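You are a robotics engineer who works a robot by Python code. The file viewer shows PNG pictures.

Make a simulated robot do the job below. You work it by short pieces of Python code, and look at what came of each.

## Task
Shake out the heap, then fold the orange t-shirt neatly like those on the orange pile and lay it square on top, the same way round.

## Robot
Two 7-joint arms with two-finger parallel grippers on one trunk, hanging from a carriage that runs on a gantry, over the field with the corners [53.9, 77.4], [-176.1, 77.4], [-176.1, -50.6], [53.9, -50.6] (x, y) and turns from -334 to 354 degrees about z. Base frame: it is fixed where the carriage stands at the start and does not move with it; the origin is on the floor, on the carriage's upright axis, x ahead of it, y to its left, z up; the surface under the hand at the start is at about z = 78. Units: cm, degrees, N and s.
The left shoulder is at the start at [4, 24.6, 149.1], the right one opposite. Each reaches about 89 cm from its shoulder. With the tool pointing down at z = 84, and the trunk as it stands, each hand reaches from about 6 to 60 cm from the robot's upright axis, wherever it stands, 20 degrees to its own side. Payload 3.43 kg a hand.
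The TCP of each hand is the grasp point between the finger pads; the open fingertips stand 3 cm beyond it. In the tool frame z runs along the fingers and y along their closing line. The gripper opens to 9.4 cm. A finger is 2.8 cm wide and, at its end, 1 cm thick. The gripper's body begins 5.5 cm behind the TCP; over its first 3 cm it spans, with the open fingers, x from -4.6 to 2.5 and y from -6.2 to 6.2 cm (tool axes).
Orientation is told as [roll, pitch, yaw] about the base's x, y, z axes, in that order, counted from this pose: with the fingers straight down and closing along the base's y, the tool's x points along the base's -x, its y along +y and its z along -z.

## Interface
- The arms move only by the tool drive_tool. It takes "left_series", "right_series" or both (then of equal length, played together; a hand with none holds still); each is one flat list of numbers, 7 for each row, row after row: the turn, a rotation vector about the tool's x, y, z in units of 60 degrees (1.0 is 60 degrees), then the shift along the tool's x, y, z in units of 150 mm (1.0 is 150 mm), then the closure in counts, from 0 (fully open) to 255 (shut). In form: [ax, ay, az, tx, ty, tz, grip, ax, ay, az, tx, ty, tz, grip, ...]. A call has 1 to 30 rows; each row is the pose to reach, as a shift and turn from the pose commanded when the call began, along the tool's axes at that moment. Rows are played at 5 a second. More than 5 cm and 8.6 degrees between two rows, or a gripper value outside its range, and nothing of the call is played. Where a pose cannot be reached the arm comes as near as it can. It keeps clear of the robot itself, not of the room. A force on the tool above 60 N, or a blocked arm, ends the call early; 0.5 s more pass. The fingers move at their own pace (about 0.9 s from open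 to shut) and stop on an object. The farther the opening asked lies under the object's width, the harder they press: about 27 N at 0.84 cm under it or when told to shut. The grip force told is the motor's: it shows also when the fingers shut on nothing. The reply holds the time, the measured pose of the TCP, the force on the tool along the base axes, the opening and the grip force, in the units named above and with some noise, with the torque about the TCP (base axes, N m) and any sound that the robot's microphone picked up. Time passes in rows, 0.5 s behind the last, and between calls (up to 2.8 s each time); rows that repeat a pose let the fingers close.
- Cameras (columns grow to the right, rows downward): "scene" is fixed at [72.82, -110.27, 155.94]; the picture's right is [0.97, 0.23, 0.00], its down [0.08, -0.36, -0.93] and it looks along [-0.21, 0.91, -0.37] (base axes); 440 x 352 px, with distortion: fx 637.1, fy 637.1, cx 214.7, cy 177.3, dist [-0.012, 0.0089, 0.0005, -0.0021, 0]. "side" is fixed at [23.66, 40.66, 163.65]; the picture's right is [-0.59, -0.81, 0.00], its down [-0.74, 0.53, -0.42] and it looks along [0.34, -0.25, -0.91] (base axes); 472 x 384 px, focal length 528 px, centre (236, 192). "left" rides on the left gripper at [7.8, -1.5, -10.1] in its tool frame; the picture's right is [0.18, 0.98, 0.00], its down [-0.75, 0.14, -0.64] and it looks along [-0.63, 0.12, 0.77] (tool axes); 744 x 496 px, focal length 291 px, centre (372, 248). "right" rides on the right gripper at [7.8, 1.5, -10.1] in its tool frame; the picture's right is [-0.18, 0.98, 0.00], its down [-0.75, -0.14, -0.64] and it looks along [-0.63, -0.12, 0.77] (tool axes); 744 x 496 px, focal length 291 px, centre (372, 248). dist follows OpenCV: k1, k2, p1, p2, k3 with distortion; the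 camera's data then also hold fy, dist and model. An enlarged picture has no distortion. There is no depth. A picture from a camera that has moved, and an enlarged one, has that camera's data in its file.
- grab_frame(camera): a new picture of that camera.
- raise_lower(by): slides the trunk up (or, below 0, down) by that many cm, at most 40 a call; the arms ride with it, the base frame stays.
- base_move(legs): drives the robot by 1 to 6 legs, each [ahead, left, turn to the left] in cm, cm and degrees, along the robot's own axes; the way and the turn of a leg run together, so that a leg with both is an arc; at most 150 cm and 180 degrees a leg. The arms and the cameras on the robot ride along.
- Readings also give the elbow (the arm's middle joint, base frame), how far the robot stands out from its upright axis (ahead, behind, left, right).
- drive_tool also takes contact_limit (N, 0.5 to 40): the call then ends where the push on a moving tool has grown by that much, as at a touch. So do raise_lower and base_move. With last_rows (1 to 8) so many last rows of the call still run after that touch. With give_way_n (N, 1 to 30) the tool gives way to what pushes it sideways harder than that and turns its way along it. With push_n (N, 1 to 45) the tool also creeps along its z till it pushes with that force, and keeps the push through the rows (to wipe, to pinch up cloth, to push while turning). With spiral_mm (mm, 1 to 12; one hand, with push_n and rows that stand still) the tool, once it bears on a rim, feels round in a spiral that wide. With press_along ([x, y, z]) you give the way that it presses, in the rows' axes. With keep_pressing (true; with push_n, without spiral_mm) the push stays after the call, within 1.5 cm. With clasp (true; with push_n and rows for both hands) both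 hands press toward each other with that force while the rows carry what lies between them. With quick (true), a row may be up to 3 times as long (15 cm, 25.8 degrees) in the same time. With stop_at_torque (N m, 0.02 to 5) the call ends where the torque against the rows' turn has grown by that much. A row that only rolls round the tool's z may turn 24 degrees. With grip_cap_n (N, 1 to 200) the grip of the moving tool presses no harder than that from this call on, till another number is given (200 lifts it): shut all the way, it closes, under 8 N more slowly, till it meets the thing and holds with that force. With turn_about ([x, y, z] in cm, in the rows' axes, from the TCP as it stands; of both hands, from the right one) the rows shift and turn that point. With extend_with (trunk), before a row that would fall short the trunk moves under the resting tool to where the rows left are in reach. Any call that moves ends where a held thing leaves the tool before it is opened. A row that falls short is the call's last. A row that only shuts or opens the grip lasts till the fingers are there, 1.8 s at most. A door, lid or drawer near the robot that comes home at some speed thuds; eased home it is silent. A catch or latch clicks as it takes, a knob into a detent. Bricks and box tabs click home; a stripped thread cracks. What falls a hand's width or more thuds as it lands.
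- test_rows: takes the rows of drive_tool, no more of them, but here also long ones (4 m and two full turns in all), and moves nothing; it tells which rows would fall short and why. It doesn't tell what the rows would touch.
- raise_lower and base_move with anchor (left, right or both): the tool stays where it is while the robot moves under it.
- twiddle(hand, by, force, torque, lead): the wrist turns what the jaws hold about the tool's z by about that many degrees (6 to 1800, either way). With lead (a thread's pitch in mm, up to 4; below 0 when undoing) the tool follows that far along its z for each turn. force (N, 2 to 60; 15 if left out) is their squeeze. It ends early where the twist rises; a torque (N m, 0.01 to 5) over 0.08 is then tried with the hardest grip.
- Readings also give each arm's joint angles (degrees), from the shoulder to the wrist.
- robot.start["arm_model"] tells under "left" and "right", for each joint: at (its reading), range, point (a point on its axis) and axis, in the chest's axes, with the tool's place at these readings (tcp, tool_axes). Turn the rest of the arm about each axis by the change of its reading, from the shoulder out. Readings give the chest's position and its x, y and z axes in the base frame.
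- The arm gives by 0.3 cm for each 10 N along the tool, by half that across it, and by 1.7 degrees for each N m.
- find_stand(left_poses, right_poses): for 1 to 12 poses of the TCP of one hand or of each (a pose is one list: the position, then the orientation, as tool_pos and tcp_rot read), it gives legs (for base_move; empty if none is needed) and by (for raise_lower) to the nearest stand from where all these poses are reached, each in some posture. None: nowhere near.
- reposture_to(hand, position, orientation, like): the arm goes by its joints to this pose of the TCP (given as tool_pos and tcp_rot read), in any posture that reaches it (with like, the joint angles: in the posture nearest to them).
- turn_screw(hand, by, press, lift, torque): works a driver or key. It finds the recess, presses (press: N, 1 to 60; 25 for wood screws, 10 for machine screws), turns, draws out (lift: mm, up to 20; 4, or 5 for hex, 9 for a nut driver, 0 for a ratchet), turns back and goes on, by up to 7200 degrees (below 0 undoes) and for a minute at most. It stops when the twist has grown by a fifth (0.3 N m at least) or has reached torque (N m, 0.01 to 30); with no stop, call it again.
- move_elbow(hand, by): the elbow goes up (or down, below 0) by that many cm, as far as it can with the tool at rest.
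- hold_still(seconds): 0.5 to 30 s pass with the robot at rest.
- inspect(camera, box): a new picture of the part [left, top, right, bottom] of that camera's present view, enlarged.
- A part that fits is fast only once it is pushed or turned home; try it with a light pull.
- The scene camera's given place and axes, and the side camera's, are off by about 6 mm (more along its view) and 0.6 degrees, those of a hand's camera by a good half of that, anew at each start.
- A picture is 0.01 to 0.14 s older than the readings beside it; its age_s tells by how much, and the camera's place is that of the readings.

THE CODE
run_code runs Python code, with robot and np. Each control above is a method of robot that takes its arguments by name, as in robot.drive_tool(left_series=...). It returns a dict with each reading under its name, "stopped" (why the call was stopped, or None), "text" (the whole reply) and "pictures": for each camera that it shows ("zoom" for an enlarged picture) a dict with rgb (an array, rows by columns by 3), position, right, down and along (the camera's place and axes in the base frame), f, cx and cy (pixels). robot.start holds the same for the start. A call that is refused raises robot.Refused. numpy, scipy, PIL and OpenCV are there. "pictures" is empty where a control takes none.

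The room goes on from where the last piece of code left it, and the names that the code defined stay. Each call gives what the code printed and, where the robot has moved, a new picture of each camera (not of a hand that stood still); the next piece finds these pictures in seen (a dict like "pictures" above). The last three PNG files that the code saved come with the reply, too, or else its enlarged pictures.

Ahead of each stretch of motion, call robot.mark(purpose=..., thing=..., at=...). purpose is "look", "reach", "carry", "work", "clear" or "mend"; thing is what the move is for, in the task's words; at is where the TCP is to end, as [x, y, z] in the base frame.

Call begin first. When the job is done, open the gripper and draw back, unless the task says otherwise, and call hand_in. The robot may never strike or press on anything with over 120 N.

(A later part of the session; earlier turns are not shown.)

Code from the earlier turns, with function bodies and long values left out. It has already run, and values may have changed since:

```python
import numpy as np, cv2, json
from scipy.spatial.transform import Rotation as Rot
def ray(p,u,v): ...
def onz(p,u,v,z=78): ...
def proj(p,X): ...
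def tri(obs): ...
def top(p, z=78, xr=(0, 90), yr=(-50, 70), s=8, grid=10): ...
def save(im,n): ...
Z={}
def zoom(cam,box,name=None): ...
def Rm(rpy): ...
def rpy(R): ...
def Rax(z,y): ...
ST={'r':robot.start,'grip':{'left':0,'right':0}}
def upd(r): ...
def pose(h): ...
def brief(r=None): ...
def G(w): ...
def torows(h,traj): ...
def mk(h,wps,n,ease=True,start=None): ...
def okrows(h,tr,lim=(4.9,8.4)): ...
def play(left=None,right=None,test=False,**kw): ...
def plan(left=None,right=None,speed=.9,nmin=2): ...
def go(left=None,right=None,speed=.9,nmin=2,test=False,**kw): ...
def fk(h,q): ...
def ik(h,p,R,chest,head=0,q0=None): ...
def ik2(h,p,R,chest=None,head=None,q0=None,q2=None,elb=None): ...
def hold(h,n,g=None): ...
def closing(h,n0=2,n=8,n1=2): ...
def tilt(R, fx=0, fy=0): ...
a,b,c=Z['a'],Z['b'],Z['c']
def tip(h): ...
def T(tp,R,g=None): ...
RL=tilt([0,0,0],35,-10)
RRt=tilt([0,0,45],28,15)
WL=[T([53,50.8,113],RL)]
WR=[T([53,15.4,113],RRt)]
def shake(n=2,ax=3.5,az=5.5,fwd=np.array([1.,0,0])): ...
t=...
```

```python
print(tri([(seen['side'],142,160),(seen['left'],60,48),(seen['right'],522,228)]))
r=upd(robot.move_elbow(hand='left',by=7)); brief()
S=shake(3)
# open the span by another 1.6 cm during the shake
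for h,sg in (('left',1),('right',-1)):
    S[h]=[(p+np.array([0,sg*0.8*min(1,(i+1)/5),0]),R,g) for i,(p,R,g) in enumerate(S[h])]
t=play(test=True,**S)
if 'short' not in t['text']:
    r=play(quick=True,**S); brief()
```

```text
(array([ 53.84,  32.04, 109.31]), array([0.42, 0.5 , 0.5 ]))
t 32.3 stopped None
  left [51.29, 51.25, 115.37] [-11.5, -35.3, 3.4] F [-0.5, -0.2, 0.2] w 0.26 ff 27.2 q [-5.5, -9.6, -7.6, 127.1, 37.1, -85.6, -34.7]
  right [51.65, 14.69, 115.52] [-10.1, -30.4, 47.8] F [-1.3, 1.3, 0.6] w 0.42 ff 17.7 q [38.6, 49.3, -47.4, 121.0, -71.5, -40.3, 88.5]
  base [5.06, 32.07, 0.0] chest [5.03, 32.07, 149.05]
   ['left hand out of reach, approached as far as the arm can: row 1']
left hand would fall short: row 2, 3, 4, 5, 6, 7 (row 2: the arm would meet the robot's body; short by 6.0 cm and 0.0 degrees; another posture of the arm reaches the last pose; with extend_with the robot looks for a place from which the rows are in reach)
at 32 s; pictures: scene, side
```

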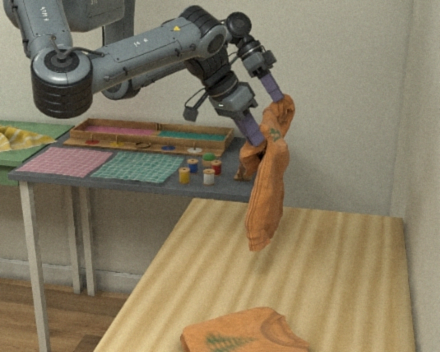

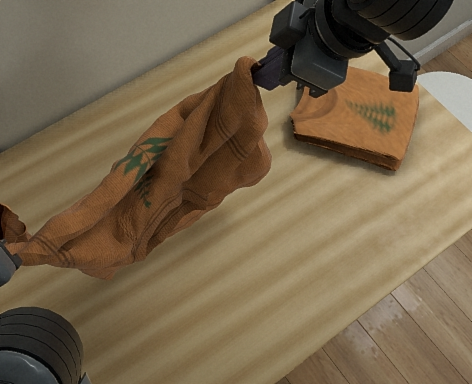

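```python
def simq(h,tr,chest=None,head=None,q0=None,every=1):
    q=np.array(ST['r'][h+'_joint angles'] if q0 is None else q0,float); out=[]
    for p,R,g in tr:
        q,e,el=ik2(h,p,R,chest,head,q); out.append((q,e,el))
    return out
for fx,fy,yaw in ((35,-25,0),(45,-20,-10),(50,-15,0),(30,-20,-20),(45,-25,-20)):
    RL=tilt([0,0,yaw],fx,fy)
    tr=plan(left=[T([53,51.6,113],RL)],speed=.6)['left']
    p,R,_=tr[-1]; up=np.array([3.5,0,5.5])
    tr2=tr+[(p+up,R,255),(p-up,R,255),(p,R,255)]
    print(fx,fy,yaw,simq('left',tr)[-1]); play(left=tr2,test=True)
```

```text
35 -25 0 (array([   5.,  -21.,    8.,  122.,   68., -100.,  -78.]), 0.0, array([ 15.,  45., 118.]))
left hand would fall short: row 4, 5, 7, 8 (row 4: the arm would meet the robot's body; short by 0.3 cm and 3.0 degrees; another posture of the arm reaches the last pose; with extend_with the robot looks for a place from which the rows are in reach)
45 -20 -10 (array([   4.,  -21.,    4.,  126.,   82.,  -94., -102.]), 2.77, array([ 14.,  45., 118.]))
left hand would fall short: row 2, 3, 4, 5, 6, 7, 8 (row 2: the arm would meet the robot's body; short by 0.5 cm and 5.0 degrees; another posture of the arm reaches the last pose; with extend_with the robot looks for a place from which the rows are in reach)
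50 -15 0 (array([-12., -19.,  20., 128., -50., -61.,  25.]), 0.0, array([  5.,  47., 117.]))
left hand would fall short: row 2, 3, 4, 5, 6, 7, 8 (row 2: the arm would meet the robot's body; short by 0.4 cm and 5.0 degrees; another posture of the arm reaches the last pose; with extend_with the robot looks for a place from which the rows are in reach)
30 -20 -20 (array([  1., -21.,   8., 124.,  34., -97., -65.]), 0.0, array([ 13.,  45., 117.]))
left hand would fall short: row 8 (row 8: the arm would meet the robot's body; short by 4.1 cm and 0.0 degrees; another posture of the arm reaches the last pose; with extend_with the robot looks for a place from which the rows are in reach)
45 -25 -20 (array([   6.,  -21.,    9.,  125.,   82., -101., -114.]), 2.81, array([ 15.,  45., 118.]))
left hand would fall short: row 2, 3, 4, 5, 6, 7, 8, 9, 10 (row 2: the arm would meet the robot's body; short by 0.3 cm and 4.0 degrees; another posture of the arm reaches the last pose; with extend_with the robot looks for a place from which the rows are in reach)
at 32 s; pictures: scene, side
```

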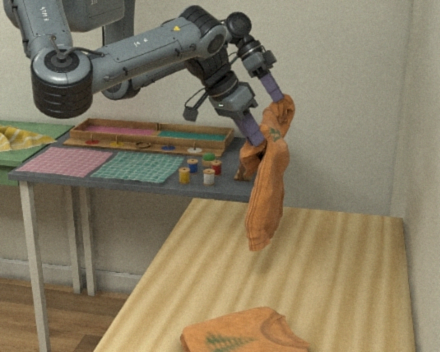

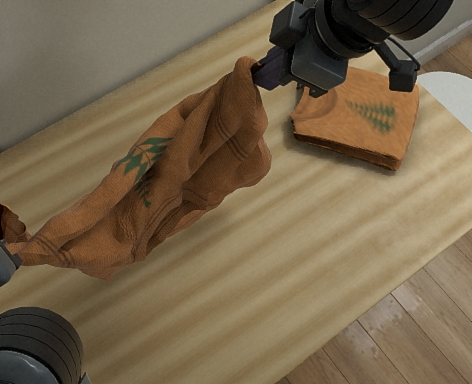

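```python
for fx,fy,yaw in ((35,0,0),(35,5,0),(40,10,0),(30,5,-10)):
    RL=tilt([0,0,yaw],fx,fy)
    tr=plan(left=[T([53,51.6,113],RL)],speed=.6)['left']
    p,R,_=tr[-1]; up=np.array([3.5,0,5.5])
    tr2=tr+[(p+up,R,255),(p-up,R,255),(p,R,255)]
    print(fx,fy,yaw,simq('left',tr)[-1]); play(left=tr2,test=True)
```

```text
35 0 0 (array([  1.,  19., -29., 127.,  41., -88.,  -7.]), 0.0, array([ 13.,  66., 117.]))
every row is in reach
35 5 0 (array([  9.,  31., -41., 126.,  40., -91.,   7.]), 0.0, array([ 16.,  72., 120.]))
every row is in reach
40 10 0 (array([ 25.,  43., -65., 126.,  43., -90.,  25.]), 0.0, array([ 22.,  78., 125.]))
every row is in reach
30 5 -10 (array([  9.,  26., -35., 125.,  33., -96.,  -3.]), 0.0, array([ 16.,  70., 119.]))
left hand would fall short: row 7 (row 7: the arm would meet the robot's body; short by 2.9 cm and 0.0 degrees; another posture of the arm reaches the last pose; with extend_with the robot looks for a place from which the rows are in reach)
at 32 s; pictures: scene, side
```

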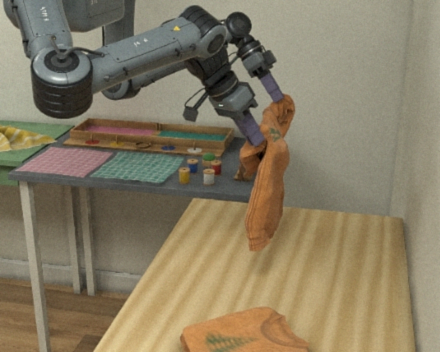

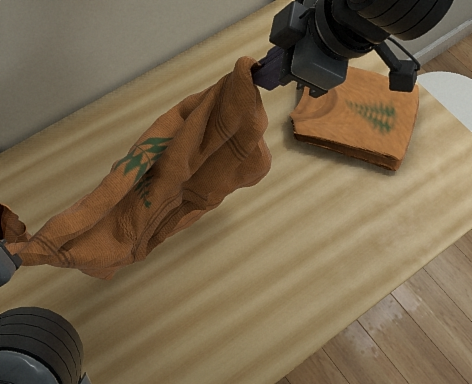

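```python
robot.mark(purpose='work',thing='shake out the orange t-shirt',at=[51.3,51.8,115.5])
r=go(left=[T([53,51.8,113],tilt([0,0,0],35,-1))],speed=.6); brief()
S=shake(3); t=play(test=True,**S)
if 'short' not in t['text']:
    r=play(quick=True,**S); brief()
```

```text
t 33.6 stopped None
  left [51.29, 51.79, 115.45] [-1.6, -34.6, 0.5] F [-0.2, -0.7, 0.2] w 0.26 ff 26.6 q [-0.4, 15.4, -24.9, 126.7, 41.3, -87.8, -11.9]
  right [51.64, 14.65, 115.51] [-10.1, -30.4, 47.8] F [-1.5, -0.8, 2.8] w 0.42 ff 18.2 q [38.6, 49.4, -47.4, 121.0, -71.5, -40.3, 88.4]
  base [5.06, 32.07, 0.0] chest [5.03, 32.07, 149.05]
   ["left joints allow a turn about the tool's z of: [230.0, -200.0]"]
every row is in reach
t 36.8 stopped None
  left [51.3, 51.82, 115.56] [-1.2, -34.7, 0.3] F [-0.5, -0.4, -0.1] w 0.26 ff 27.2 q [-5.1, 9.0, -12.5, 127.9, 3.6, -86.9, 12.0]
  right [51.66, 14.6, 115.6] [-10.1, -30.4, 47.8] F [-0.8, 0.2, 0.3] w 0.42 ff 16.9 q [40.9, 50.7, -50.7, 121.2, -69.6, -39.5, 89.1]
  base [5.06, 32.07, 0.0] chest [5.05, 32.06, 149.1]
   ["left joints allow a turn about the tool's z of: [210.0, -200.0]", "right joints allow a turn about the tool's z of: [90.0, -270.0]"]
at 37 s; pictures: scene, left, side
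```

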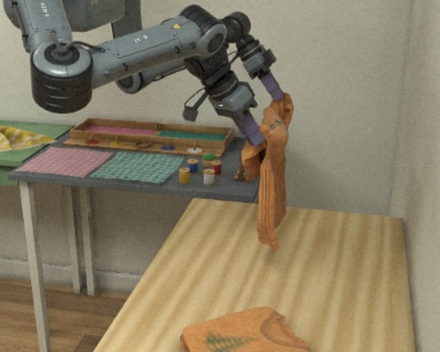

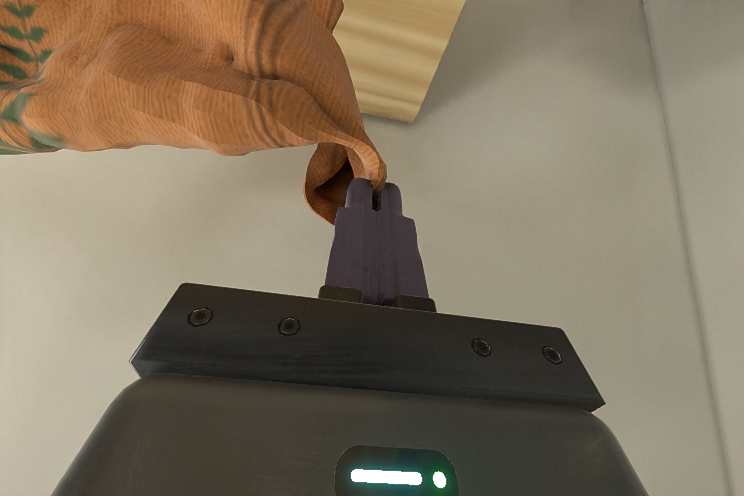

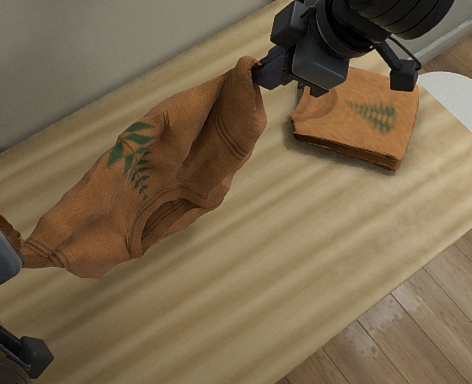

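```python
Z['a']=zoom('scene',[200,80,340,260],'a.png'); Z['b']=zoom('right',[300,0,744,296],'b.png')
def Rz(a): return Rot.from_euler('z',a,degrees=True).as_matrix()
def stand(): return np.array(ST['r']['robot x, y, heading'],float)
def to_here(w,S):
    # world waypoint as seen from stand S -> same robot-relative waypoint at the present stand
    s=stand(); M=Rz(s[2]-S[2]); p=M@(np.array(w[0],float)-[S[0],S[1],0])+[s[0],s[1],0]
    if len(S)>3: p[2]+=ST['r']['chest position'][2]-S[3]
    R=w[1] if len(w)>1 else None
    if R is not None: R=M@(Rm(R) if np.shape(R)==(3,) else R)
    return (p,R,w[2] if len(w)>2 else None)
def leg(S,s=None):
    s=stand() if s is None else s
    d=(Rz(-s[2])@np.array([S[0]-s[0],S[1]-s[1],0]))[:2]; th=np.radians(S[2]-s[2])
    if abs(th)<1e-4: return [float(d[0]),float(d[1]),0.]
    A=np.array([[np.sin(th),-(1-np.cos(th))],[1-np.cos(th),np.sin(th)]])/th
    v=np.linalg.solve(A,d); return [float(v[0]),float(v[1]),float(np.degrees(th))]
def H(head,yaw=0,fx=0,fy=0):
    # orientation given relative to a heading
    return Rz(head)@tilt([0,0,yaw],fx,fy)
S1=[39,76,-80]
LAYL=[T([69.2,47,105.5],H(-85,0,8,0)),T([69.2,33,91],H(-85,0,15,0)),T([69.2,21,80.3],H(-85,0,28,0))]
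LAYR=[T([32.8,47,105.5],H(-85,35,8,0)),T([32.8,33,91],H(-85,35,15,0)),T([32.8,21,80.3],H(-85,35,28,0))]
Tt=plan(left=[to_here(w,S1) for w in LAYL],right=[to_here(w,S1) for w in LAYR],speed=.7)
play(test=True,**{h:t[:30] for h,t in Tt.items()})
for h in Tt:
    print(h)
    for q,e,el in simq(h,Tt[h])[::2]: print(q,e,el-np.r_[stand()[:2],0].round(0))
print(leg(S1))
```

```text
left hand would fall short: row 6, 7 (row 6: the arm would meet the robot's body; short by 2.0 cm and 6.0 degrees; another posture of the arm reaches the last pose; with extend_with the robot looks for a place from which the rows are in reach)
left
[ -7.   8. -12. 129.   3. -88.  11.] 0.0 [  3.  29. 115.]
[-16.   3.  -5. 135.   4. -95.   1.] 0.0 [ -2.  26. 116.]
[ -20.    0.   -1.  135.    4. -101.   -7.] 0.0 [ -4.  25. 116.]
[ -19.    0.   -0.  130.    4. -102.   -8.] 0.0 [ -4.  25. 116.]
[-16.  -0.  -1. 120.   4. -93.  -8.] 0.0 [ -2.  24. 116.]
[ -9.  -1.  -2. 106.   4. -84.  -8.] 0.0 [  2.  24. 115.]
[ -2.  -2.  -2.  91.   4. -74.  -8.] 0.0 [  6.  23. 115.]
[  4.  -3.  -1.  77.   3. -61.  -8.] 0.0 [ 10.  23. 116.]
[ 13.  -4.   0.  58.   2. -46.  -7.] 0.0 [ 15.  22. 117.]
[ 19.  -4.   1.  45.   2. -36.  -7.] 0.0 [ 18.  22. 118.]
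right
[ 41.  50. -51. 123. -72. -41.  93.] 0.0 [ 21. -49. 133.]
[ 58.  47. -77. 134. -82. -43. 127.] 0.0 [ 26. -47. 136.]
[  78.   33. -105.  137.  -82.  -40.  158.] 0.0 [ 33. -41. 142.]
[  78.   25. -110.  133.  -82.  -34.  168.] 0.0 [ 35. -36. 141.]
[  74.   26. -112.  126.  -77.  -38.  160.] 0.0 [ 34. -37. 139.]
[  71.   29. -114.  113.  -64.  -41.  141.] 0.0 [ 33. -38. 138.]
[  68.   27. -117.   99.  -50.  -38.  126.] 0.0 [ 33. -38. 136.]
[  65.   24. -121.   86.  -37.  -37.  116.] 0.0 [ 33. -36. 134.]
[  61.   18. -125.   70.  -25.  -33.  109.] 0.0 [ 32. -33. 132.]
[  58.   14. -127.   59.  -20.  -30.  106.] 0.0 [ 31. -31. 130.]
[-2.430812947789634, 60.24439220900047, -80.0]
at 40 s; pictures: scene, side, a.png, b.png
```

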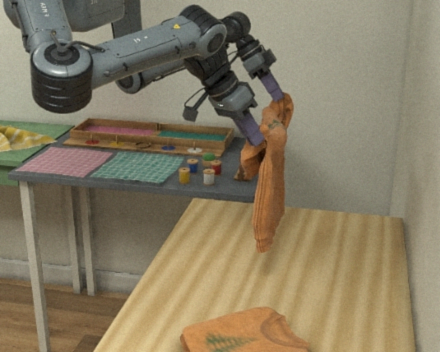

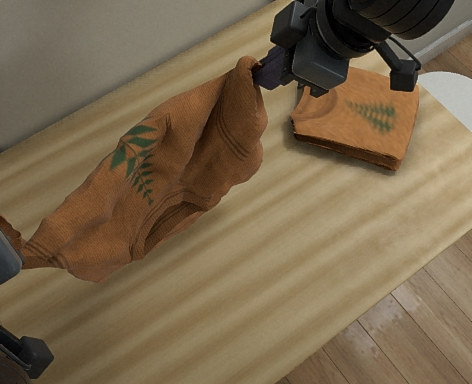

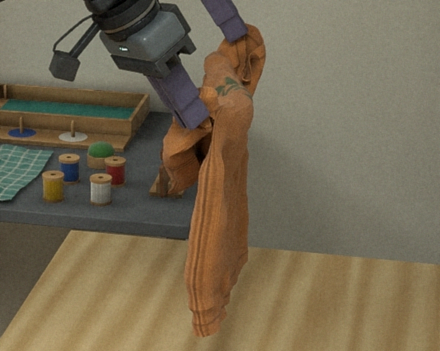

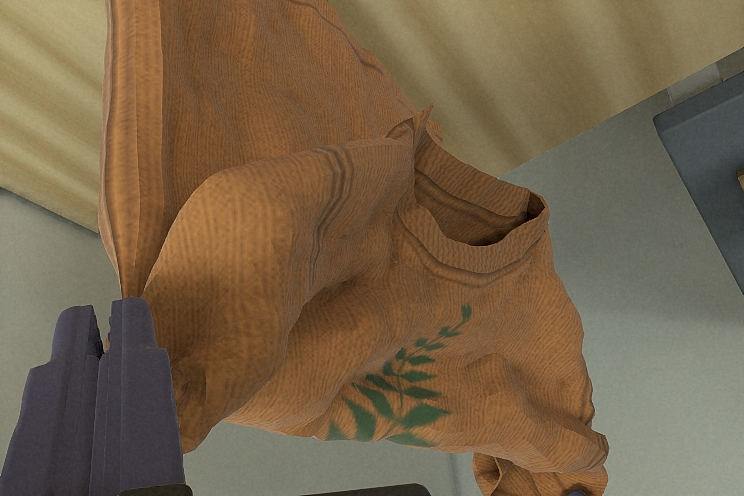

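```python
def ony(p,u,v,y):
    o,d=ray(p,u,v); return (o+d*(y-o[1])/d[1]).round(1)
def onx(p,u,v,x):
    o,d=ray(p,u,v); return (o+d*(x-o[0])/d[0]).round(1)
print(ony(Z['a'],200,336,16),ony(Z['a'],247,257,48))
for y0,fx,fy in ((46,8,3),(45,12,3),(45,5,0)):
    LAYL=[T([69.2,y0,105],H(-85,0,fx,fy)),T([69.2,y0-13,91.5],H(-85,0,15,fy)),T([69.2,y0-25,80.3],H(-85,0,28,0))]
    LAYR=[T([32.8,y0,105],H(-85,30,fx,-3)),T([32.8,y0-13,91.5],H(-85,30,15,-3)),T([32.8,y0-25,80.3],H(-85,30,28,0))]
    Tt=plan(left=[to_here(w,S1) for w in LAYL],right=[to_here(w,S1) for w in LAYR],speed=.7)
    print(y0,fx,fy,len(Tt['left'])); play(test=True,**{h:t[:30] for h,t in Tt.items()})
    for h in Tt: print(h,[tuple((el-np.r_[stand()[:2],0]).round(0).astype(int).tolist()) for q,e,el in simq(h,Tt[h])[::3]])
```

```text
[53.8 16.  87.1] [55.3 48.  83. ]
46 8 3 19
left hand would fall short: row 6 (row 6: the arm would meet the robot's body; short by 1.3 cm and 4.0 degrees; another posture of the arm reaches the last pose; with extend_with the robot looks for a place from which the rows are in reach)
left [(3, 29, 115), (-3, 27, 116), (-3, 28, 116), (1, 27, 115), (7, 26, 115), (12, 24, 116), (18, 24, 118)]
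right [(21, -49, 133), (31, -43, 141), (35, -36, 141), (34, -36, 139), (34, -36, 137), (33, -33, 133), (32, -30, 130)]
45 12 3 18
right hand would fall short: row 7 (row 7: joint 5, 7 at its end (1 is at the shoulder); short by 1.7 cm and 5.0 degrees; another posture of the arm reaches the last pose; with extend_with the robot looks for a place from which the rows are in reach)
left [(3, 29, 115), (-4, 27, 116), (-3, 28, 116), (3, 27, 115), (9, 25, 115), (16, 24, 117)]
right [(21, -49, 133), (32, -42, 141), (35, -36, 141), (34, -37, 138), (33, -35, 136), (33, -32, 132)]
45 5 0 18
left hand would fall short: row 5, 6, 7 (row 5: the arm would meet the robot's body; short by 1.5 cm and 4.0 degrees; another posture of the arm reaches the last pose; with extend_with the robot looks for a place from which the rows are in reach)
left [(3, 29, 115), (-1, 25, 116), (-1, 25, 115), (3, 24, 115), (8, 23, 115), (16, 23, 117)]
right [(21, -49, 133), (31, -43, 141), (35, -36, 141), (34, -37, 138), (33, -36, 136), (33, -32, 132)]
at 40 s; pictures: scene, side
```

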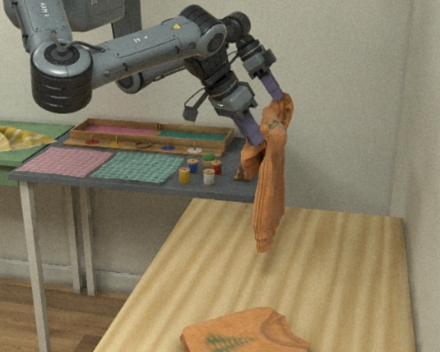

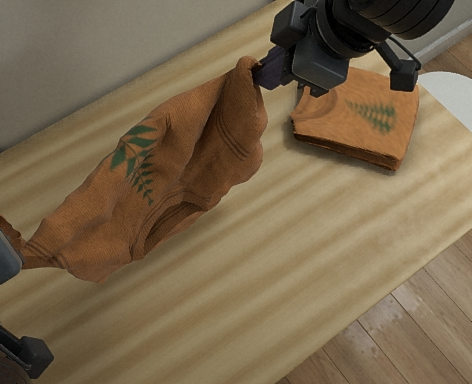

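```python
robot.mark(purpose='carry',thing='orange t-shirt, to lay it flat along the table',at=[33,46,108])
L=leg(S1); s0=stand()
r=upd(robot.base_move(legs=[[x/2 for x in L]])); brief()
L2=leg(S1); print(L,L2)
if np.allclose(np.array(L2),np.array(L)/2,atol=3):
    r=upd(robot.base_move(legs=[L2])); brief()
```

```text
t 42.1 stopped None
  left [62.45, 45.89, 115.49] [-1.3, -34.7, -40.1] F [-0.5, 0.2, -0.4] w 0.26 ff 26.8 q [-5.1, 9.0, -12.5, 127.8, 3.8, -86.8, 12.0]
  right [38.57, 17.36, 115.53] [-10.1, -30.4, 7.4] F [-1.9, 0.5, 1.6] w 0.42 ff 17.3 q [40.9, 50.6, -50.7, 121.2, -69.6, -39.5, 89.1]
  base [14.41, 60.62, -40.5] chest [14.44, 60.86, 149.1]
[-2.430812947789634, 60.24439220900047, -80.0] [-1.1740461989815223, 29.5627913840911, -39.5]
t 44.9 stopped None
  left [66.65, 34.18, 115.51] [-1.3, -34.7, -79.5] F [-0.6, 0.7, 0.1] w 0.26 ff 26.7 q [-5.1, 9.0, -12.5, 127.8, 3.8, -86.8, 11.9]
  right [30.09, 27.31, 115.54] [-10.1, -30.4, -32.0] F [-0.4, 0.3, 0.9] w 0.38 ff 17.0 q [40.9, 50.7, -50.7, 121.2, -69.5, -39.5, 89.1]
  base [38.77, 76.01, -79.8] chest [39.04, 76.24, 149.1]
at 45 s; pictures: scene, right, left, side
```

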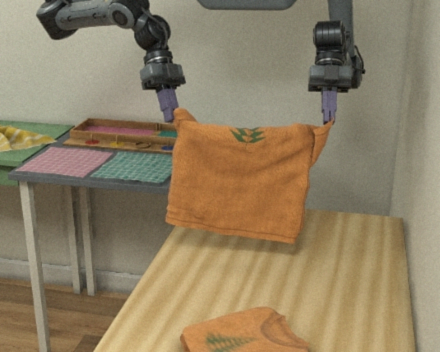

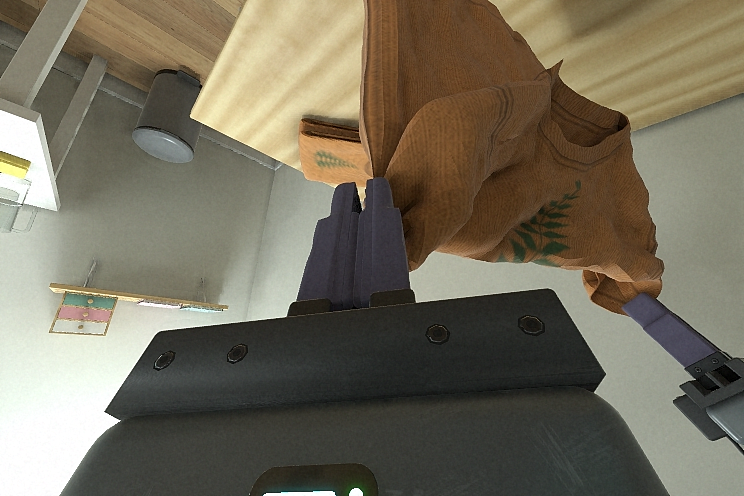

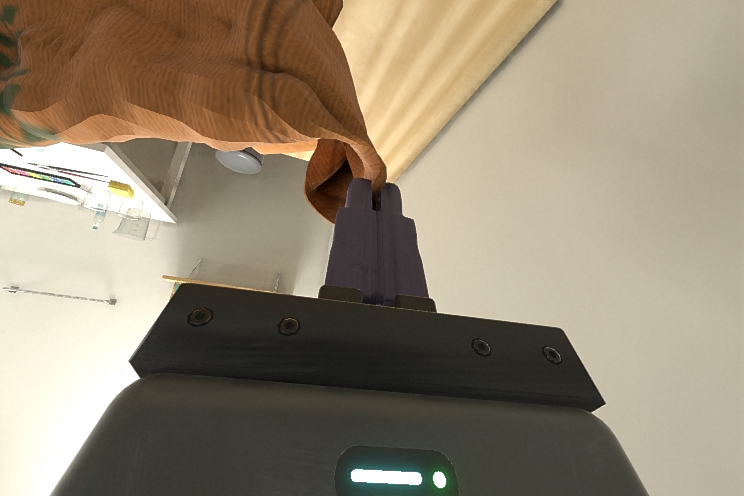

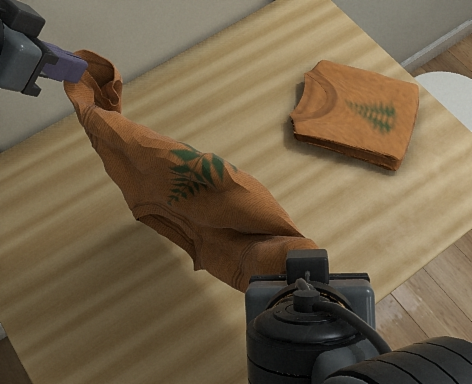

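```python
Z['a']=zoom('scene',[150,95,350,255])
im=Z['a']['rgb'].copy()
for h in ('left','right'):
    u,v=proj(Z['a'],tip(h)); cv2.circle(im,(int(u),int(v)),3,(0,255,0),1)
save(cv2.resize(im,None,fx=2,fy=2,interpolation=cv2.INTER_CUBIC),'a.png')
Z['b']=zoom('side',[20,20,180,150]); im=Z['b']['rgb'].copy()
u,v=proj(Z['b'],tip('left')); cv2.circle(im,(int(u),int(v)),3,(0,255,0),1); save(im,'b.png')
print(tip('left'),tip('right'))
```

```text
[ 66.89422646  32.48878825 113.04420271] [ 31.07868133  26.07183737 112.99255765]
at 46 s; pictures: a.png, b.png
```

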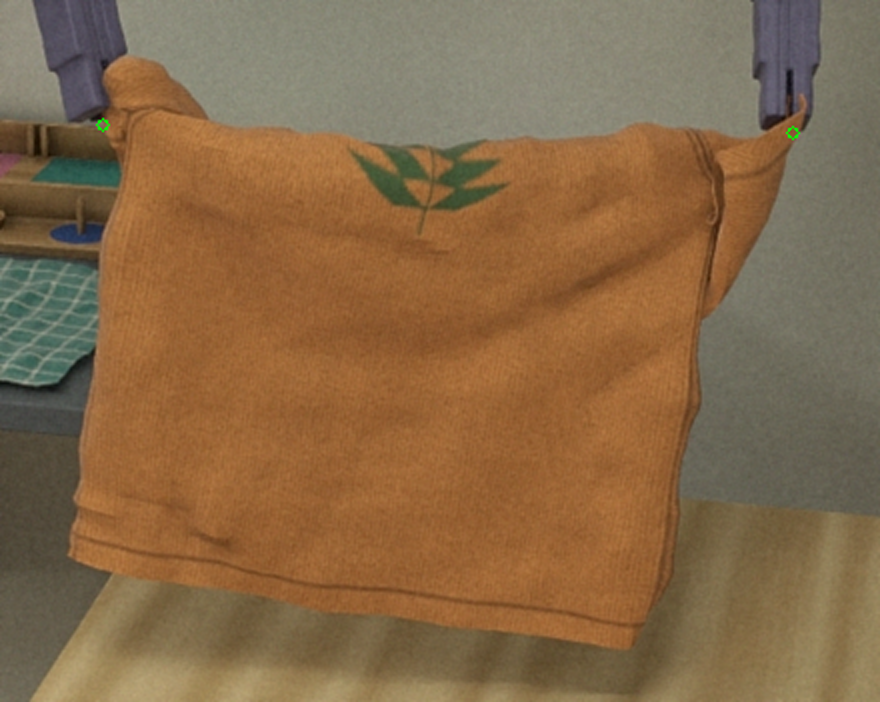

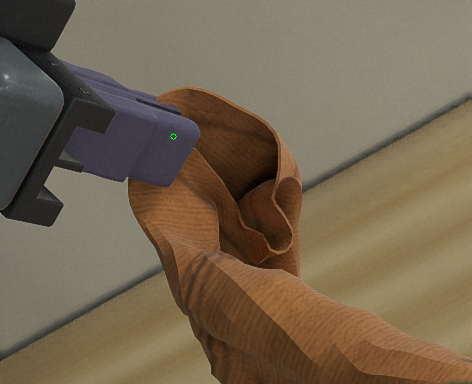

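```python
print(ony(Z['a'],35,277,26),ony(Z['a'],317,323,31.5),ony(Z['a'],66,56,26))
for y0,fxl,fyl,fxr in ((47,14,4,8),(46,14,4,8),(46,18,5,5)):
    LAYL=[T([72.2,y0,109],H(-85,0,fxl,fyl)),T([72.2,y0-14,94],H(-85,0,20,2)),T([72.2,y0-28,80.5],H(-85,0,33,0))]
    LAYR=[T([36.3,y0,105],H(-85,30,fxr,-3)),T([36.3,y0-12.5,92],H(-85,30,15,-3)),T([36.3,y0-24.5,80.5],H(-85,30,28,0))]
    Tt=plan(left=LAYL,right=LAYR,speed=.7)
    print(y0,len(Tt['left'])); play(test=True,**{h:t[:30] for h,t in Tt.items()})
    for h in Tt: print(h,[tuple(el.astype(int).tolist()) for q,e,el in simq(h,Tt[h])[::3]])
```

```text
[28.6 26.  87.5] [60.1 31.5 82.6] [ 32.8  26.  113.8]
47 19
left hand would fall short: row 5, 6 (row 5: the arm would meet the robot's body; short by 0.4 cm and 1.0 degrees; another posture of the arm reaches the last pose; with extend_with the robot looks for a place from which the rows are in reach)
right hand would fall short: row 7, 8 (row 7: joint 5, 7 at its end (1 is at the shoulder); short by 1.9 cm and 5.0 degrees; another posture of the arm reaches the last pose; with extend_with the robot looks for a place from which the rows are in reach)
left [(68, 78, 115), (64, 85, 116), (64, 85, 116), (64, 80, 115), (63, 74, 115), (64, 68, 116), (66, 60, 119)]
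right [(-5, 47, 133), (5, 37, 142), (13, 35, 141), (13, 36, 138), (13, 37, 136), (15, 38, 133), (17, 40, 130)]
46 19
left hand would fall short: row 5, 6 (row 5: the arm would meet the robot's body; short by 0.8 cm and 2.0 degrees; another posture of the arm reaches the last pose; with extend_with the robot looks for a place from which the rows are in reach)
left [(68, 78, 115), (64, 84, 116), (64, 84, 116), (64, 79, 115), (64, 73, 115), (64, 67, 117), (66, 59, 120)]
right [(-5, 47, 133), (4, 37, 141), (13, 35, 141), (13, 36, 138), (13, 37, 136), (15, 38, 133), (18, 40, 130)]
46 19
every row is in reach
left [(68, 78, 115), (65, 86, 116), (65, 86, 116), (64, 80, 115), (64, 73, 115), (64, 67, 117), (66, 59, 120)]
right [(-5, 47, 133), (4, 37, 141), (13, 35, 142), (13, 36, 139), (13, 36, 137), (15, 38, 133), (18, 40, 130)]
at 46 s; pictures: scene, side
```

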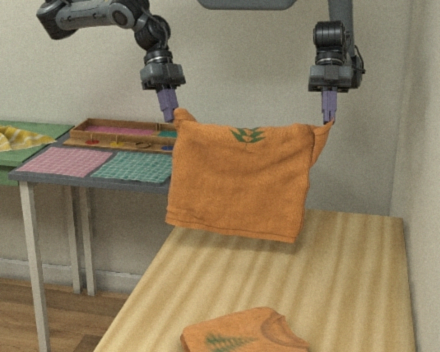

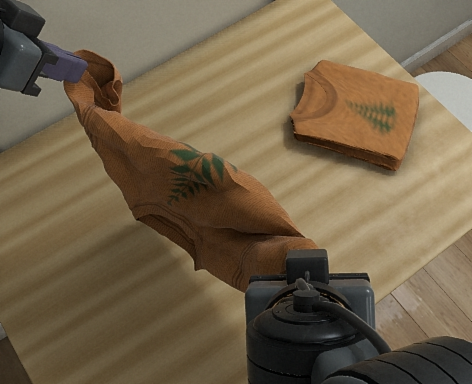

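```python
y0=46
LAYL=[T([72.2,y0,109.5],H(-85,0,18,5)),T([72.2,y0-14,94.5],H(-85,0,20,2)),T([72.2,y0-28.5,80.6],H(-85,0,33,0))]
LAYR=[T([36.3,y0,105],H(-85,30,5,-3)),T([36.3,y0-12.5,92],H(-85,30,15,-3)),T([36.3,y0-24.5,80.6],H(-85,30,28,0))]
# common timing for both hands: first stretch back, then the laying stroke
def seg(WL,WR,n,start=None):
    return {'left':mk('left',WL,n,start=None if start is None else start['left'][-1]),'right':mk('right',WR,n,start=None if start is None else start['right'][-1])}
def cat(*a): return {h:sum((x[h] for x in a),[]) for h in a[0]}
A=seg(LAYL[:1],LAYR[:1],9); B=seg(LAYL[1:],LAYR[1:],16,A); C=cat(A,B)
print([okrows(h,C[h]) for h in C]); t=play(test=True,**C)
if 'short' not in t['text']:
    robot.mark(purpose='carry',thing='lay the orange t-shirt flat, face down',at=[36,22.8,83.2])
    r=play(**C); brief()
```

```text
[True, True]
every row is in reach
t 51.2 stopped None
  left [72.07, 19.16, 83.13] [-0.1, -33.1, -84.8] F [-0.4, -0.2, 0.5] w 0.26 ff 26.8 q [27.9, -1.6, 2.9, 30.4, -1.6, -25.3, -6.5]
  right [36.22, 22.96, 83.24] [-14.9, -23.7, -51.8] F [-0.9, 0.2, 0.9] w 0.38 ff 16.6 q [57.2, 10.1, -124.7, 56.0, -23.4, -30.6, 112.3]
  base [38.81, 76.03, -79.9] chest [39.08, 76.27, 149.19]
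   ["left joints allow a turn about the tool's z of: [310.0, -320.0]", "right joints allow a turn about the tool's z of: [200.0, -300.0]"]
at 51 s; pictures: scene, right, left, side
```

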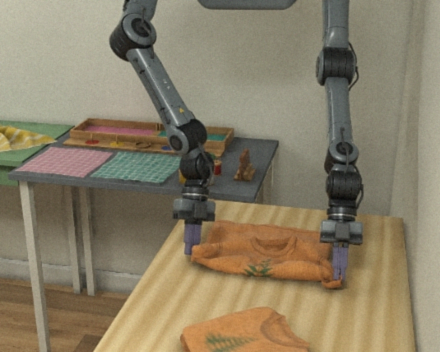

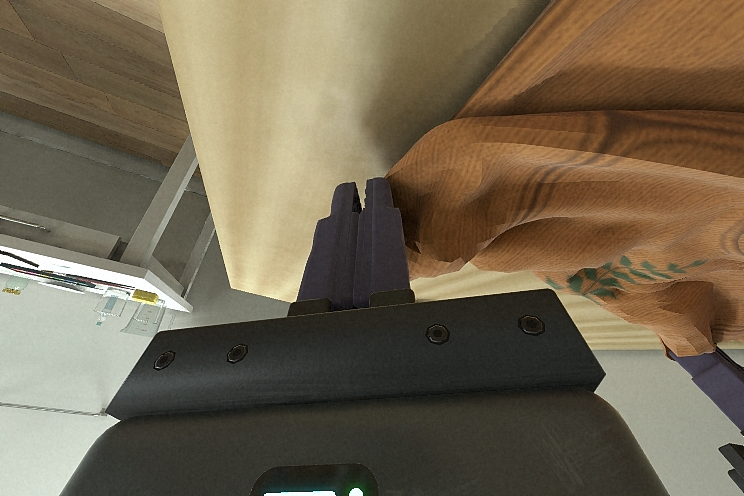

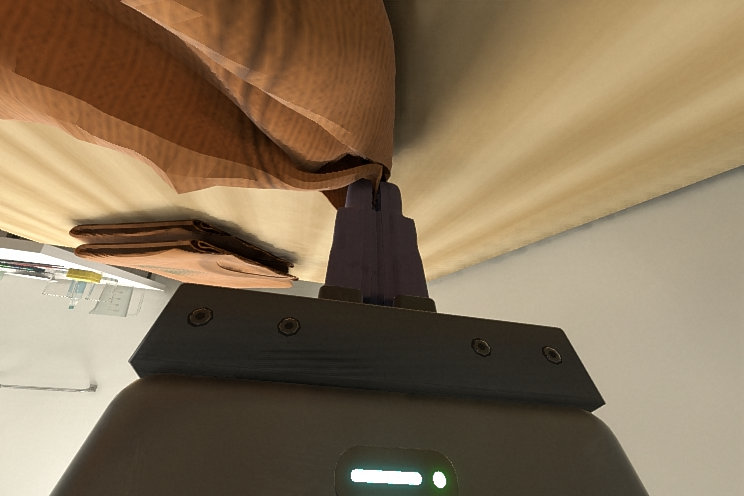

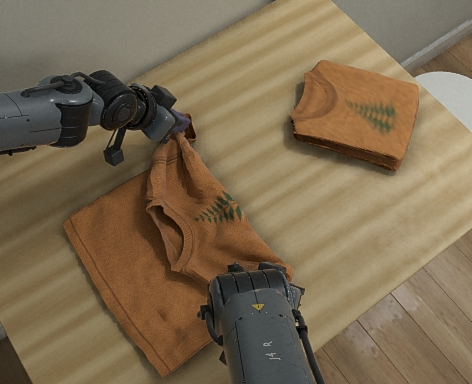

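```python
Z['a']=zoom('side',[40,100,340,384]); Z['b']=zoom('scene',[175,195,365,300],'b.png')
save(top(Z['a'],z=78.5,xr=(25,85),yr=(5,62),s=14,grid=5),'a.png'); save(Z['a']['rgb'],'c.png')
```

```text
at 51 s; pictures: b.png, a.png, c.png
```

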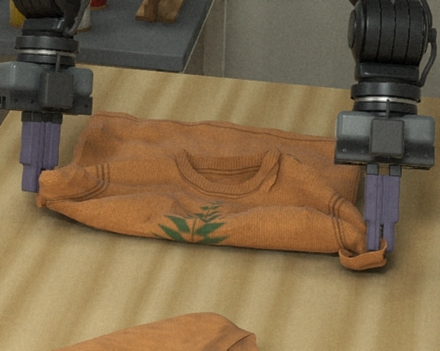

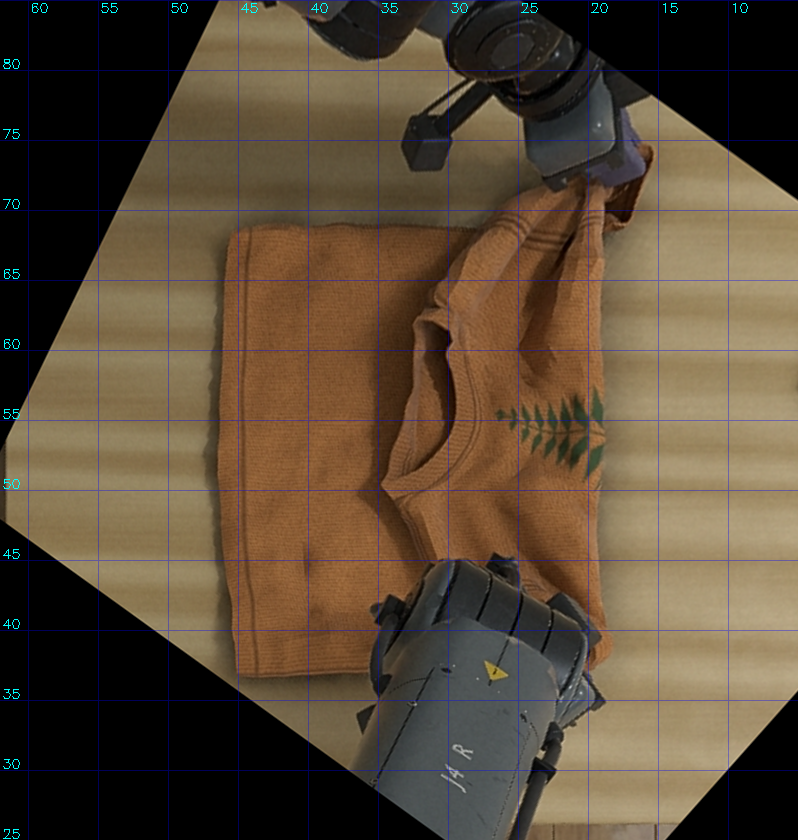

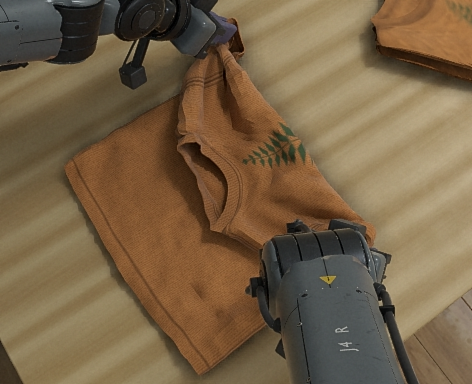

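```python
tl,tr_=tip('left'),tip('right'); Rl,Rr=pose('left')[1],pose('right')[1]
A={'left':[(pose('left')[0],Rl,g) for g in (200,G(3.5),G(3.5))],'right':[(pose('right')[0],Rr,g) for g in (200,G(3.5),G(3.5))]}
B=seg([T(tl+[.5,1.5,6],Rl,G(3.5)),T([68,34,96],H(-88,0,10,0),G(4.5))],[T(tr_+[-1,1,6],Rr,G(3.5)),T([38,36,96],H(-88,20,10,0),G(4.5))],10,A)
C=cat(A,B); print([okrows(h,C[h]) for h in C]); t=play(test=True,**C)
if 'short' not in t['text']:
    robot.mark(purpose='clear',thing='let go of the sleeves, go above the shoulders',at=[38,36.5,99])
    r=play(**C); brief()
```

```text
[True, True]
every row is in reach
t 55.7 stopped None
  left [67.95, 34.5, 99.0] [0.2, -9.9, -88.3] F [0.0, 0.9, -0.1] w 4.35 ff 0.1 q [-0.5, -0.5, -3.9, 99.3, -0.5, -89.0, -3.9]
  right [37.94, 36.53, 98.89] [-3.3, -9.6, -67.8] F [-0.8, -0.3, 1.0] w 4.51 ff 0.0 q [66.4, 22.1, -105.7, 98.9, -66.8, -35.3, 152.2]
  base [38.81, 76.02, -79.9] chest [39.07, 76.26, 149.14]
   ["left joints allow a turn about the tool's z of: [240.0, -250.0]", "right joints allow a turn about the tool's z of: [30.0, -340.0]"]
at 56 s; pictures: scene, right, left, side
```

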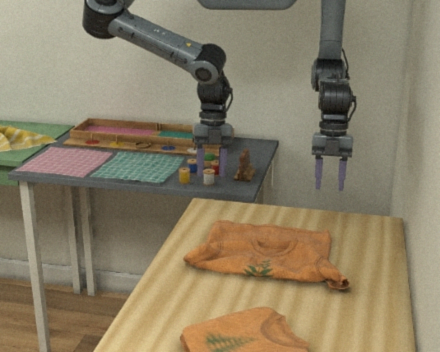

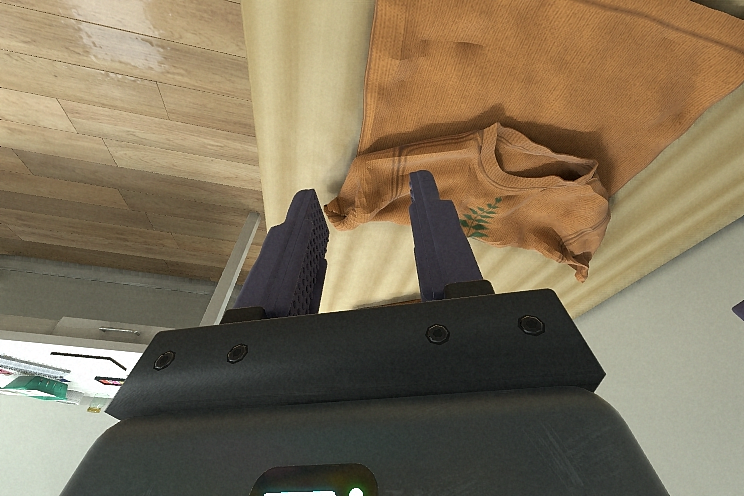

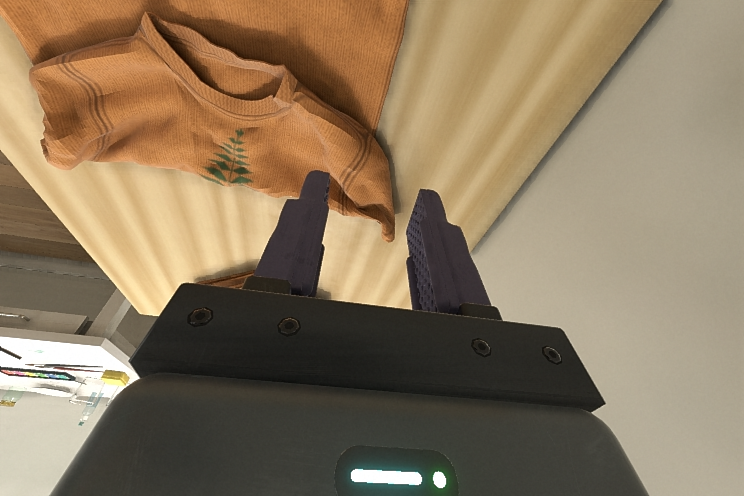

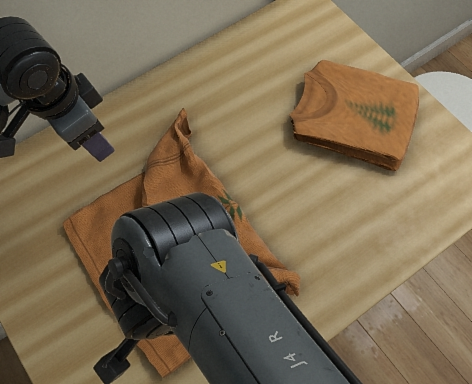

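```python
Z['l']=zoom('left',[20,0,410,260],'a.png'); Z['r']=zoom('right',[315,90,630,300],'b.png'); Z['s']=zoom('scene',[180,210,355,300],'c.png')
```

```text
at 56 s; pictures: a.png, b.png, c.png
```

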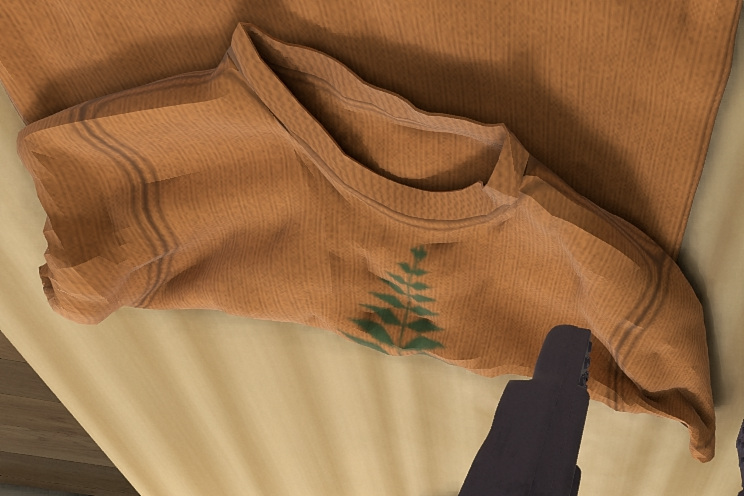

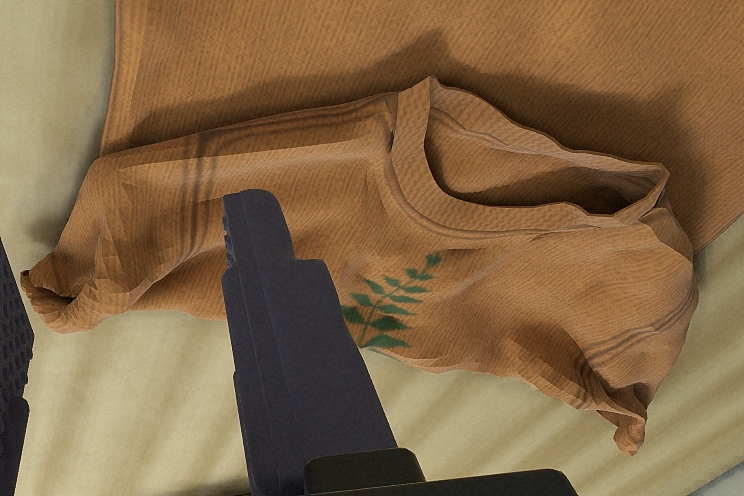

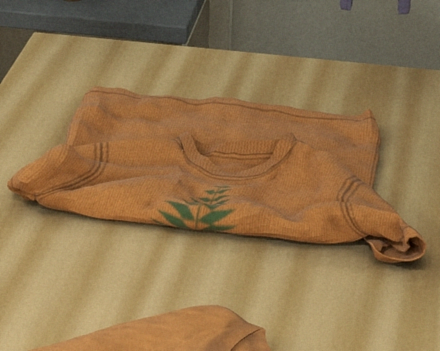

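```python
l,r_,s=Z['l'],Z['r'],Z['s']
for n,o in dict(collarR=[(l,241,22),(r_,431,76)],collarL=[(l,506,124),(r_,667,167)],fern=[(l,420,250),(r_,436,257)],
   shR=[(l,80,108),(r_,203,138)],slvR=[(l,20,135),(r_,98,158)],neckR=[(l,225,62),(r_,390,96)],neckL=[(l,525,178),(r_,655,208)],
   shL=[(l,668,258),(r_,695,275)],tipL=[(l,705,462),(r_,632,455)],ridgeR=[(l,88,120),(r_,203,156)],ridgeL=[(l,652,264),(r_,688,292)]).items(): print(n,tri(o))
print(tri([(l,420,250),(r_,436,257),(s,224,188)]))
save(np.hstack([top(l,z=82,xr=(28,78),yr=(12,40),s=14,grid=5),top(r_,z=82,xr=(28,78),yr=(12,40),s=14,grid=5)]),'a.png')
```

```text
collarR (array([49.91, 34.94, 80.27]), array([0.03, 0.03]))
collarL (array([60.53, 34.15, 81.96]), array([0.1, 0.1]))
fern (array([55.39, 26.06, 79.61]), array([0.11, 0.11]))
shR (array([41.74, 30.19, 80.19]), array([0.11, 0.11]))
slvR (array([37.43, 27.76, 79.33]), array([0.05, 0.05]))
neckR (array([48.77, 33.55, 80.19]), array([0.19, 0.19]))
neckL (array([61.38, 32.33, 82.18]), array([0.04, 0.04]))
shL (array([68.41, 28.5 , 80.06]), array([0.45, 0.45]))
tipL (array([73.81, 16.05, 82.42]), array([0.23, 0.23]))
ridgeR (array([41.93, 29.65, 80.41]), array([0.06, 0.06]))
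ridgeL (array([67.57, 28.4 , 81.17]), array([0.62, 0.62]))
(array([55.12, 26.15, 79.78]), array([0.36, 0.16, 0.44]))
at 56 s; pictures: a.png
```

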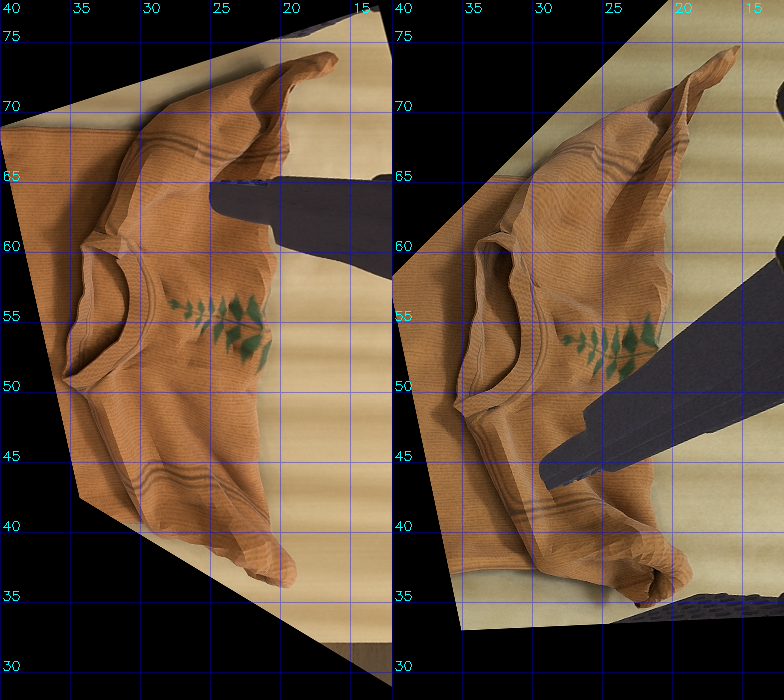

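```python
def sweep(p1,p2,c,half=2.0,zs=np.arange(76.5,83,.1),s=12,dy=np.arange(-.5,.51,.1)):
    best=[]
    def hp(p,z,oy=0):
        g=top(p,z,(c[0]-half,c[0]+half),(c[1]-half+oy,c[1]+half+oy),s,0).astype(np.float32).mean(2)
        g=cv2.GaussianBlur(g,(0,0),.8)-cv2.GaussianBlur(g,(0,0),5); return (g-g.mean())/(g.std()+1e-6)
    for z in zs:
        a=hp(p1,z)
        for o in dy:
            b=hp(p2,z,o); n=min(a.shape[0],b.shape[0]); m=min(a.shape[1],b.shape[1])
            best.append((float((a[:n,:m]*b[:n,:m]).mean()),round(float(z),2),round(float(o),2)))
    return sorted(best)[::-1][:2]
Z['l2']=zoom('left',[0,0,420,280]); Z['r2']=zoom('right',[340,0,744,270])
for c in [(45,35.5),(50,38.5),(60,37),(55,24),(43,27)]:
    print(c,sweep(Z['l2'],Z['r2'],c,half=1.6))
```

```text
(45, 35.5) [(0.05440367013216019, 76.5, 0.5), (0.049871884286403656, 81.6, 0.5)]
(50, 38.5) [(0.0, 82.9, 0.5), (0.0, 82.9, 0.4)]
(60, 37) [(0.22943858802318573, 81.6, 0.4), (0.226677805185318, 81.9, 0.5)]
(55, 24) [(0.7355320453643799, 79.8, -0.3), (0.7065303921699524, 79.9, -0.3)]
(43, 27) [(0.4581160545349121, 79.5, -0.1), (0.4344227910041809, 79.5, -0.2)]
at 56 s; pictures: 109_zoom.png, 110_zoom.png
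```

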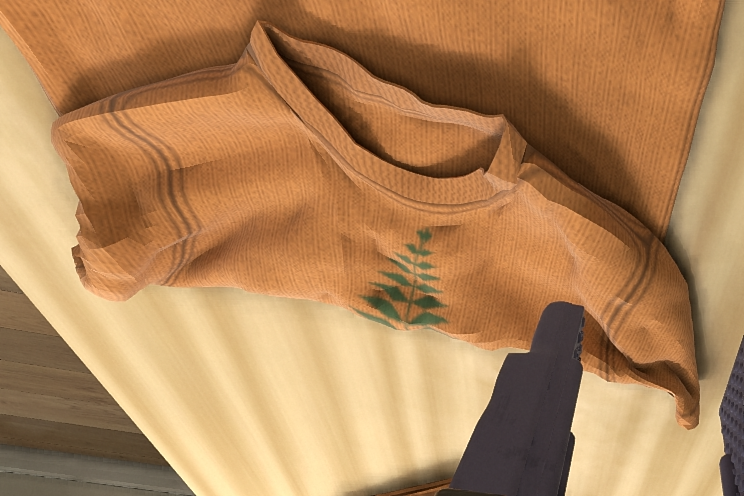

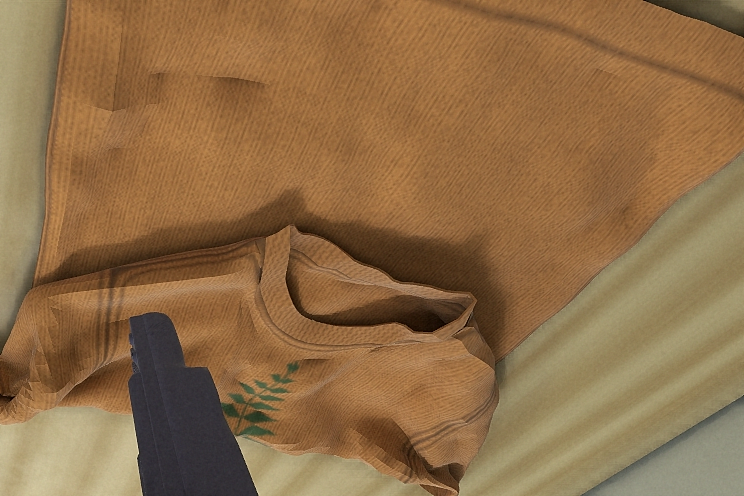

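```python
brief()
S2=[40.6,65.2,-80,141]
PL=[T([66.0,28.6,85],[0,0,-40],G(5)),T([66.0,28.6,79.2],[0,0,-40])]
PR=[T([42.3,29.0,85],[0,0,25],G(4.5)),T([42.3,29.0,79.0],[0,0,25])]
UL=[T([66.2,26,87],[0,0,-25]),T([66.1,19,88.5],[0,0,-5]),T([66,10.5,81],tilt([0,0,20],0,-10))]
UR=[T([41.5,26,87],[0,0,15]),T([40.3,19,88.5],[0,0,0]),T([39.6,10.5,81],tilt([0,0,-20],0,-10))]
for h,W in (('left',PL+UL),('right',PR+UR)):
    q=ST['r'][h+'_joint angles']
    for w in W:
        q,e,el=ik2(h,w[0],w[1],[S2[0],S2[1],S2[3]],S2[2],q); print(h,q,e,el)
Tt=plan(left=[to_here(w,S2) for w in PL+UL],right=[to_here(w,S2) for w in PR+UR],speed=1)
print(len(Tt['left'])); r=play(test=True,**{h:t[::-1][::2][::-1] for h,t in Tt.items()})
```

```text
t 55.7 stopped None
  left [67.95, 34.5, 99.0] [0.2, -9.9, -88.3] F [0.0, 0.9, -0.1] w 4.35 ff 0.1 q [-0.5, -0.5, -3.9, 99.3, -0.5, -89.0, -3.9]
  right [37.94, 36.53, 98.89] [-3.3, -9.6, -67.8] F [-0.8, -0.3, 1.0] w 4.51 ff 0.0 q [66.4, 22.1, -105.7, 98.9, -66.8, -35.3, 152.2]
  base [38.81, 76.02, -79.9] chest [39.07, 76.26, 149.14]
   ["left joints allow a turn about the tool's z of: [240.0, -250.0]", "right joints allow a turn about the tool's z of: [30.0, -340.0]"]
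left [ -3.   3. -16.  98.  22. -95.  33.] 0.0 [ 67.  64. 107.]
left [ -3.  -1. -12.  88.  20. -85.  32.] 0.0 [ 65.  64. 107.]
left [  2.   3. -17.  96.  27. -98.  46.] 0.0 [ 67.  62. 107.]
left [ 15.   0. -18.  83.  34. -99.  59.] 0.0 [ 67.  54. 109.]
left [ 24. -12.  -0.  56.  28. -68.  77.] 0.0 [ 61.  48. 112.]
right [  76.   10. -124.   93.  -55.  -16.   67.] 0.0 [ 19.  25. 131.]
right [  69.    7. -127.   83.  -49.  -16.   62.] 0.0 [ 21.  26. 127.]
right [  78.   13. -121.   93.  -57.  -13.   74.] 0.0 [ 18.  24. 132.]
right [  79.   15. -118.   84.  -59.   -7.   79.] 0.0 [ 17.  24. 133.]
right [  70.   10. -119.   60.  -48.  -12.   84.] 0.0 [ 19.  26. 128.]
23
every row is in reach
at 56 s; pictures: scene, side
```

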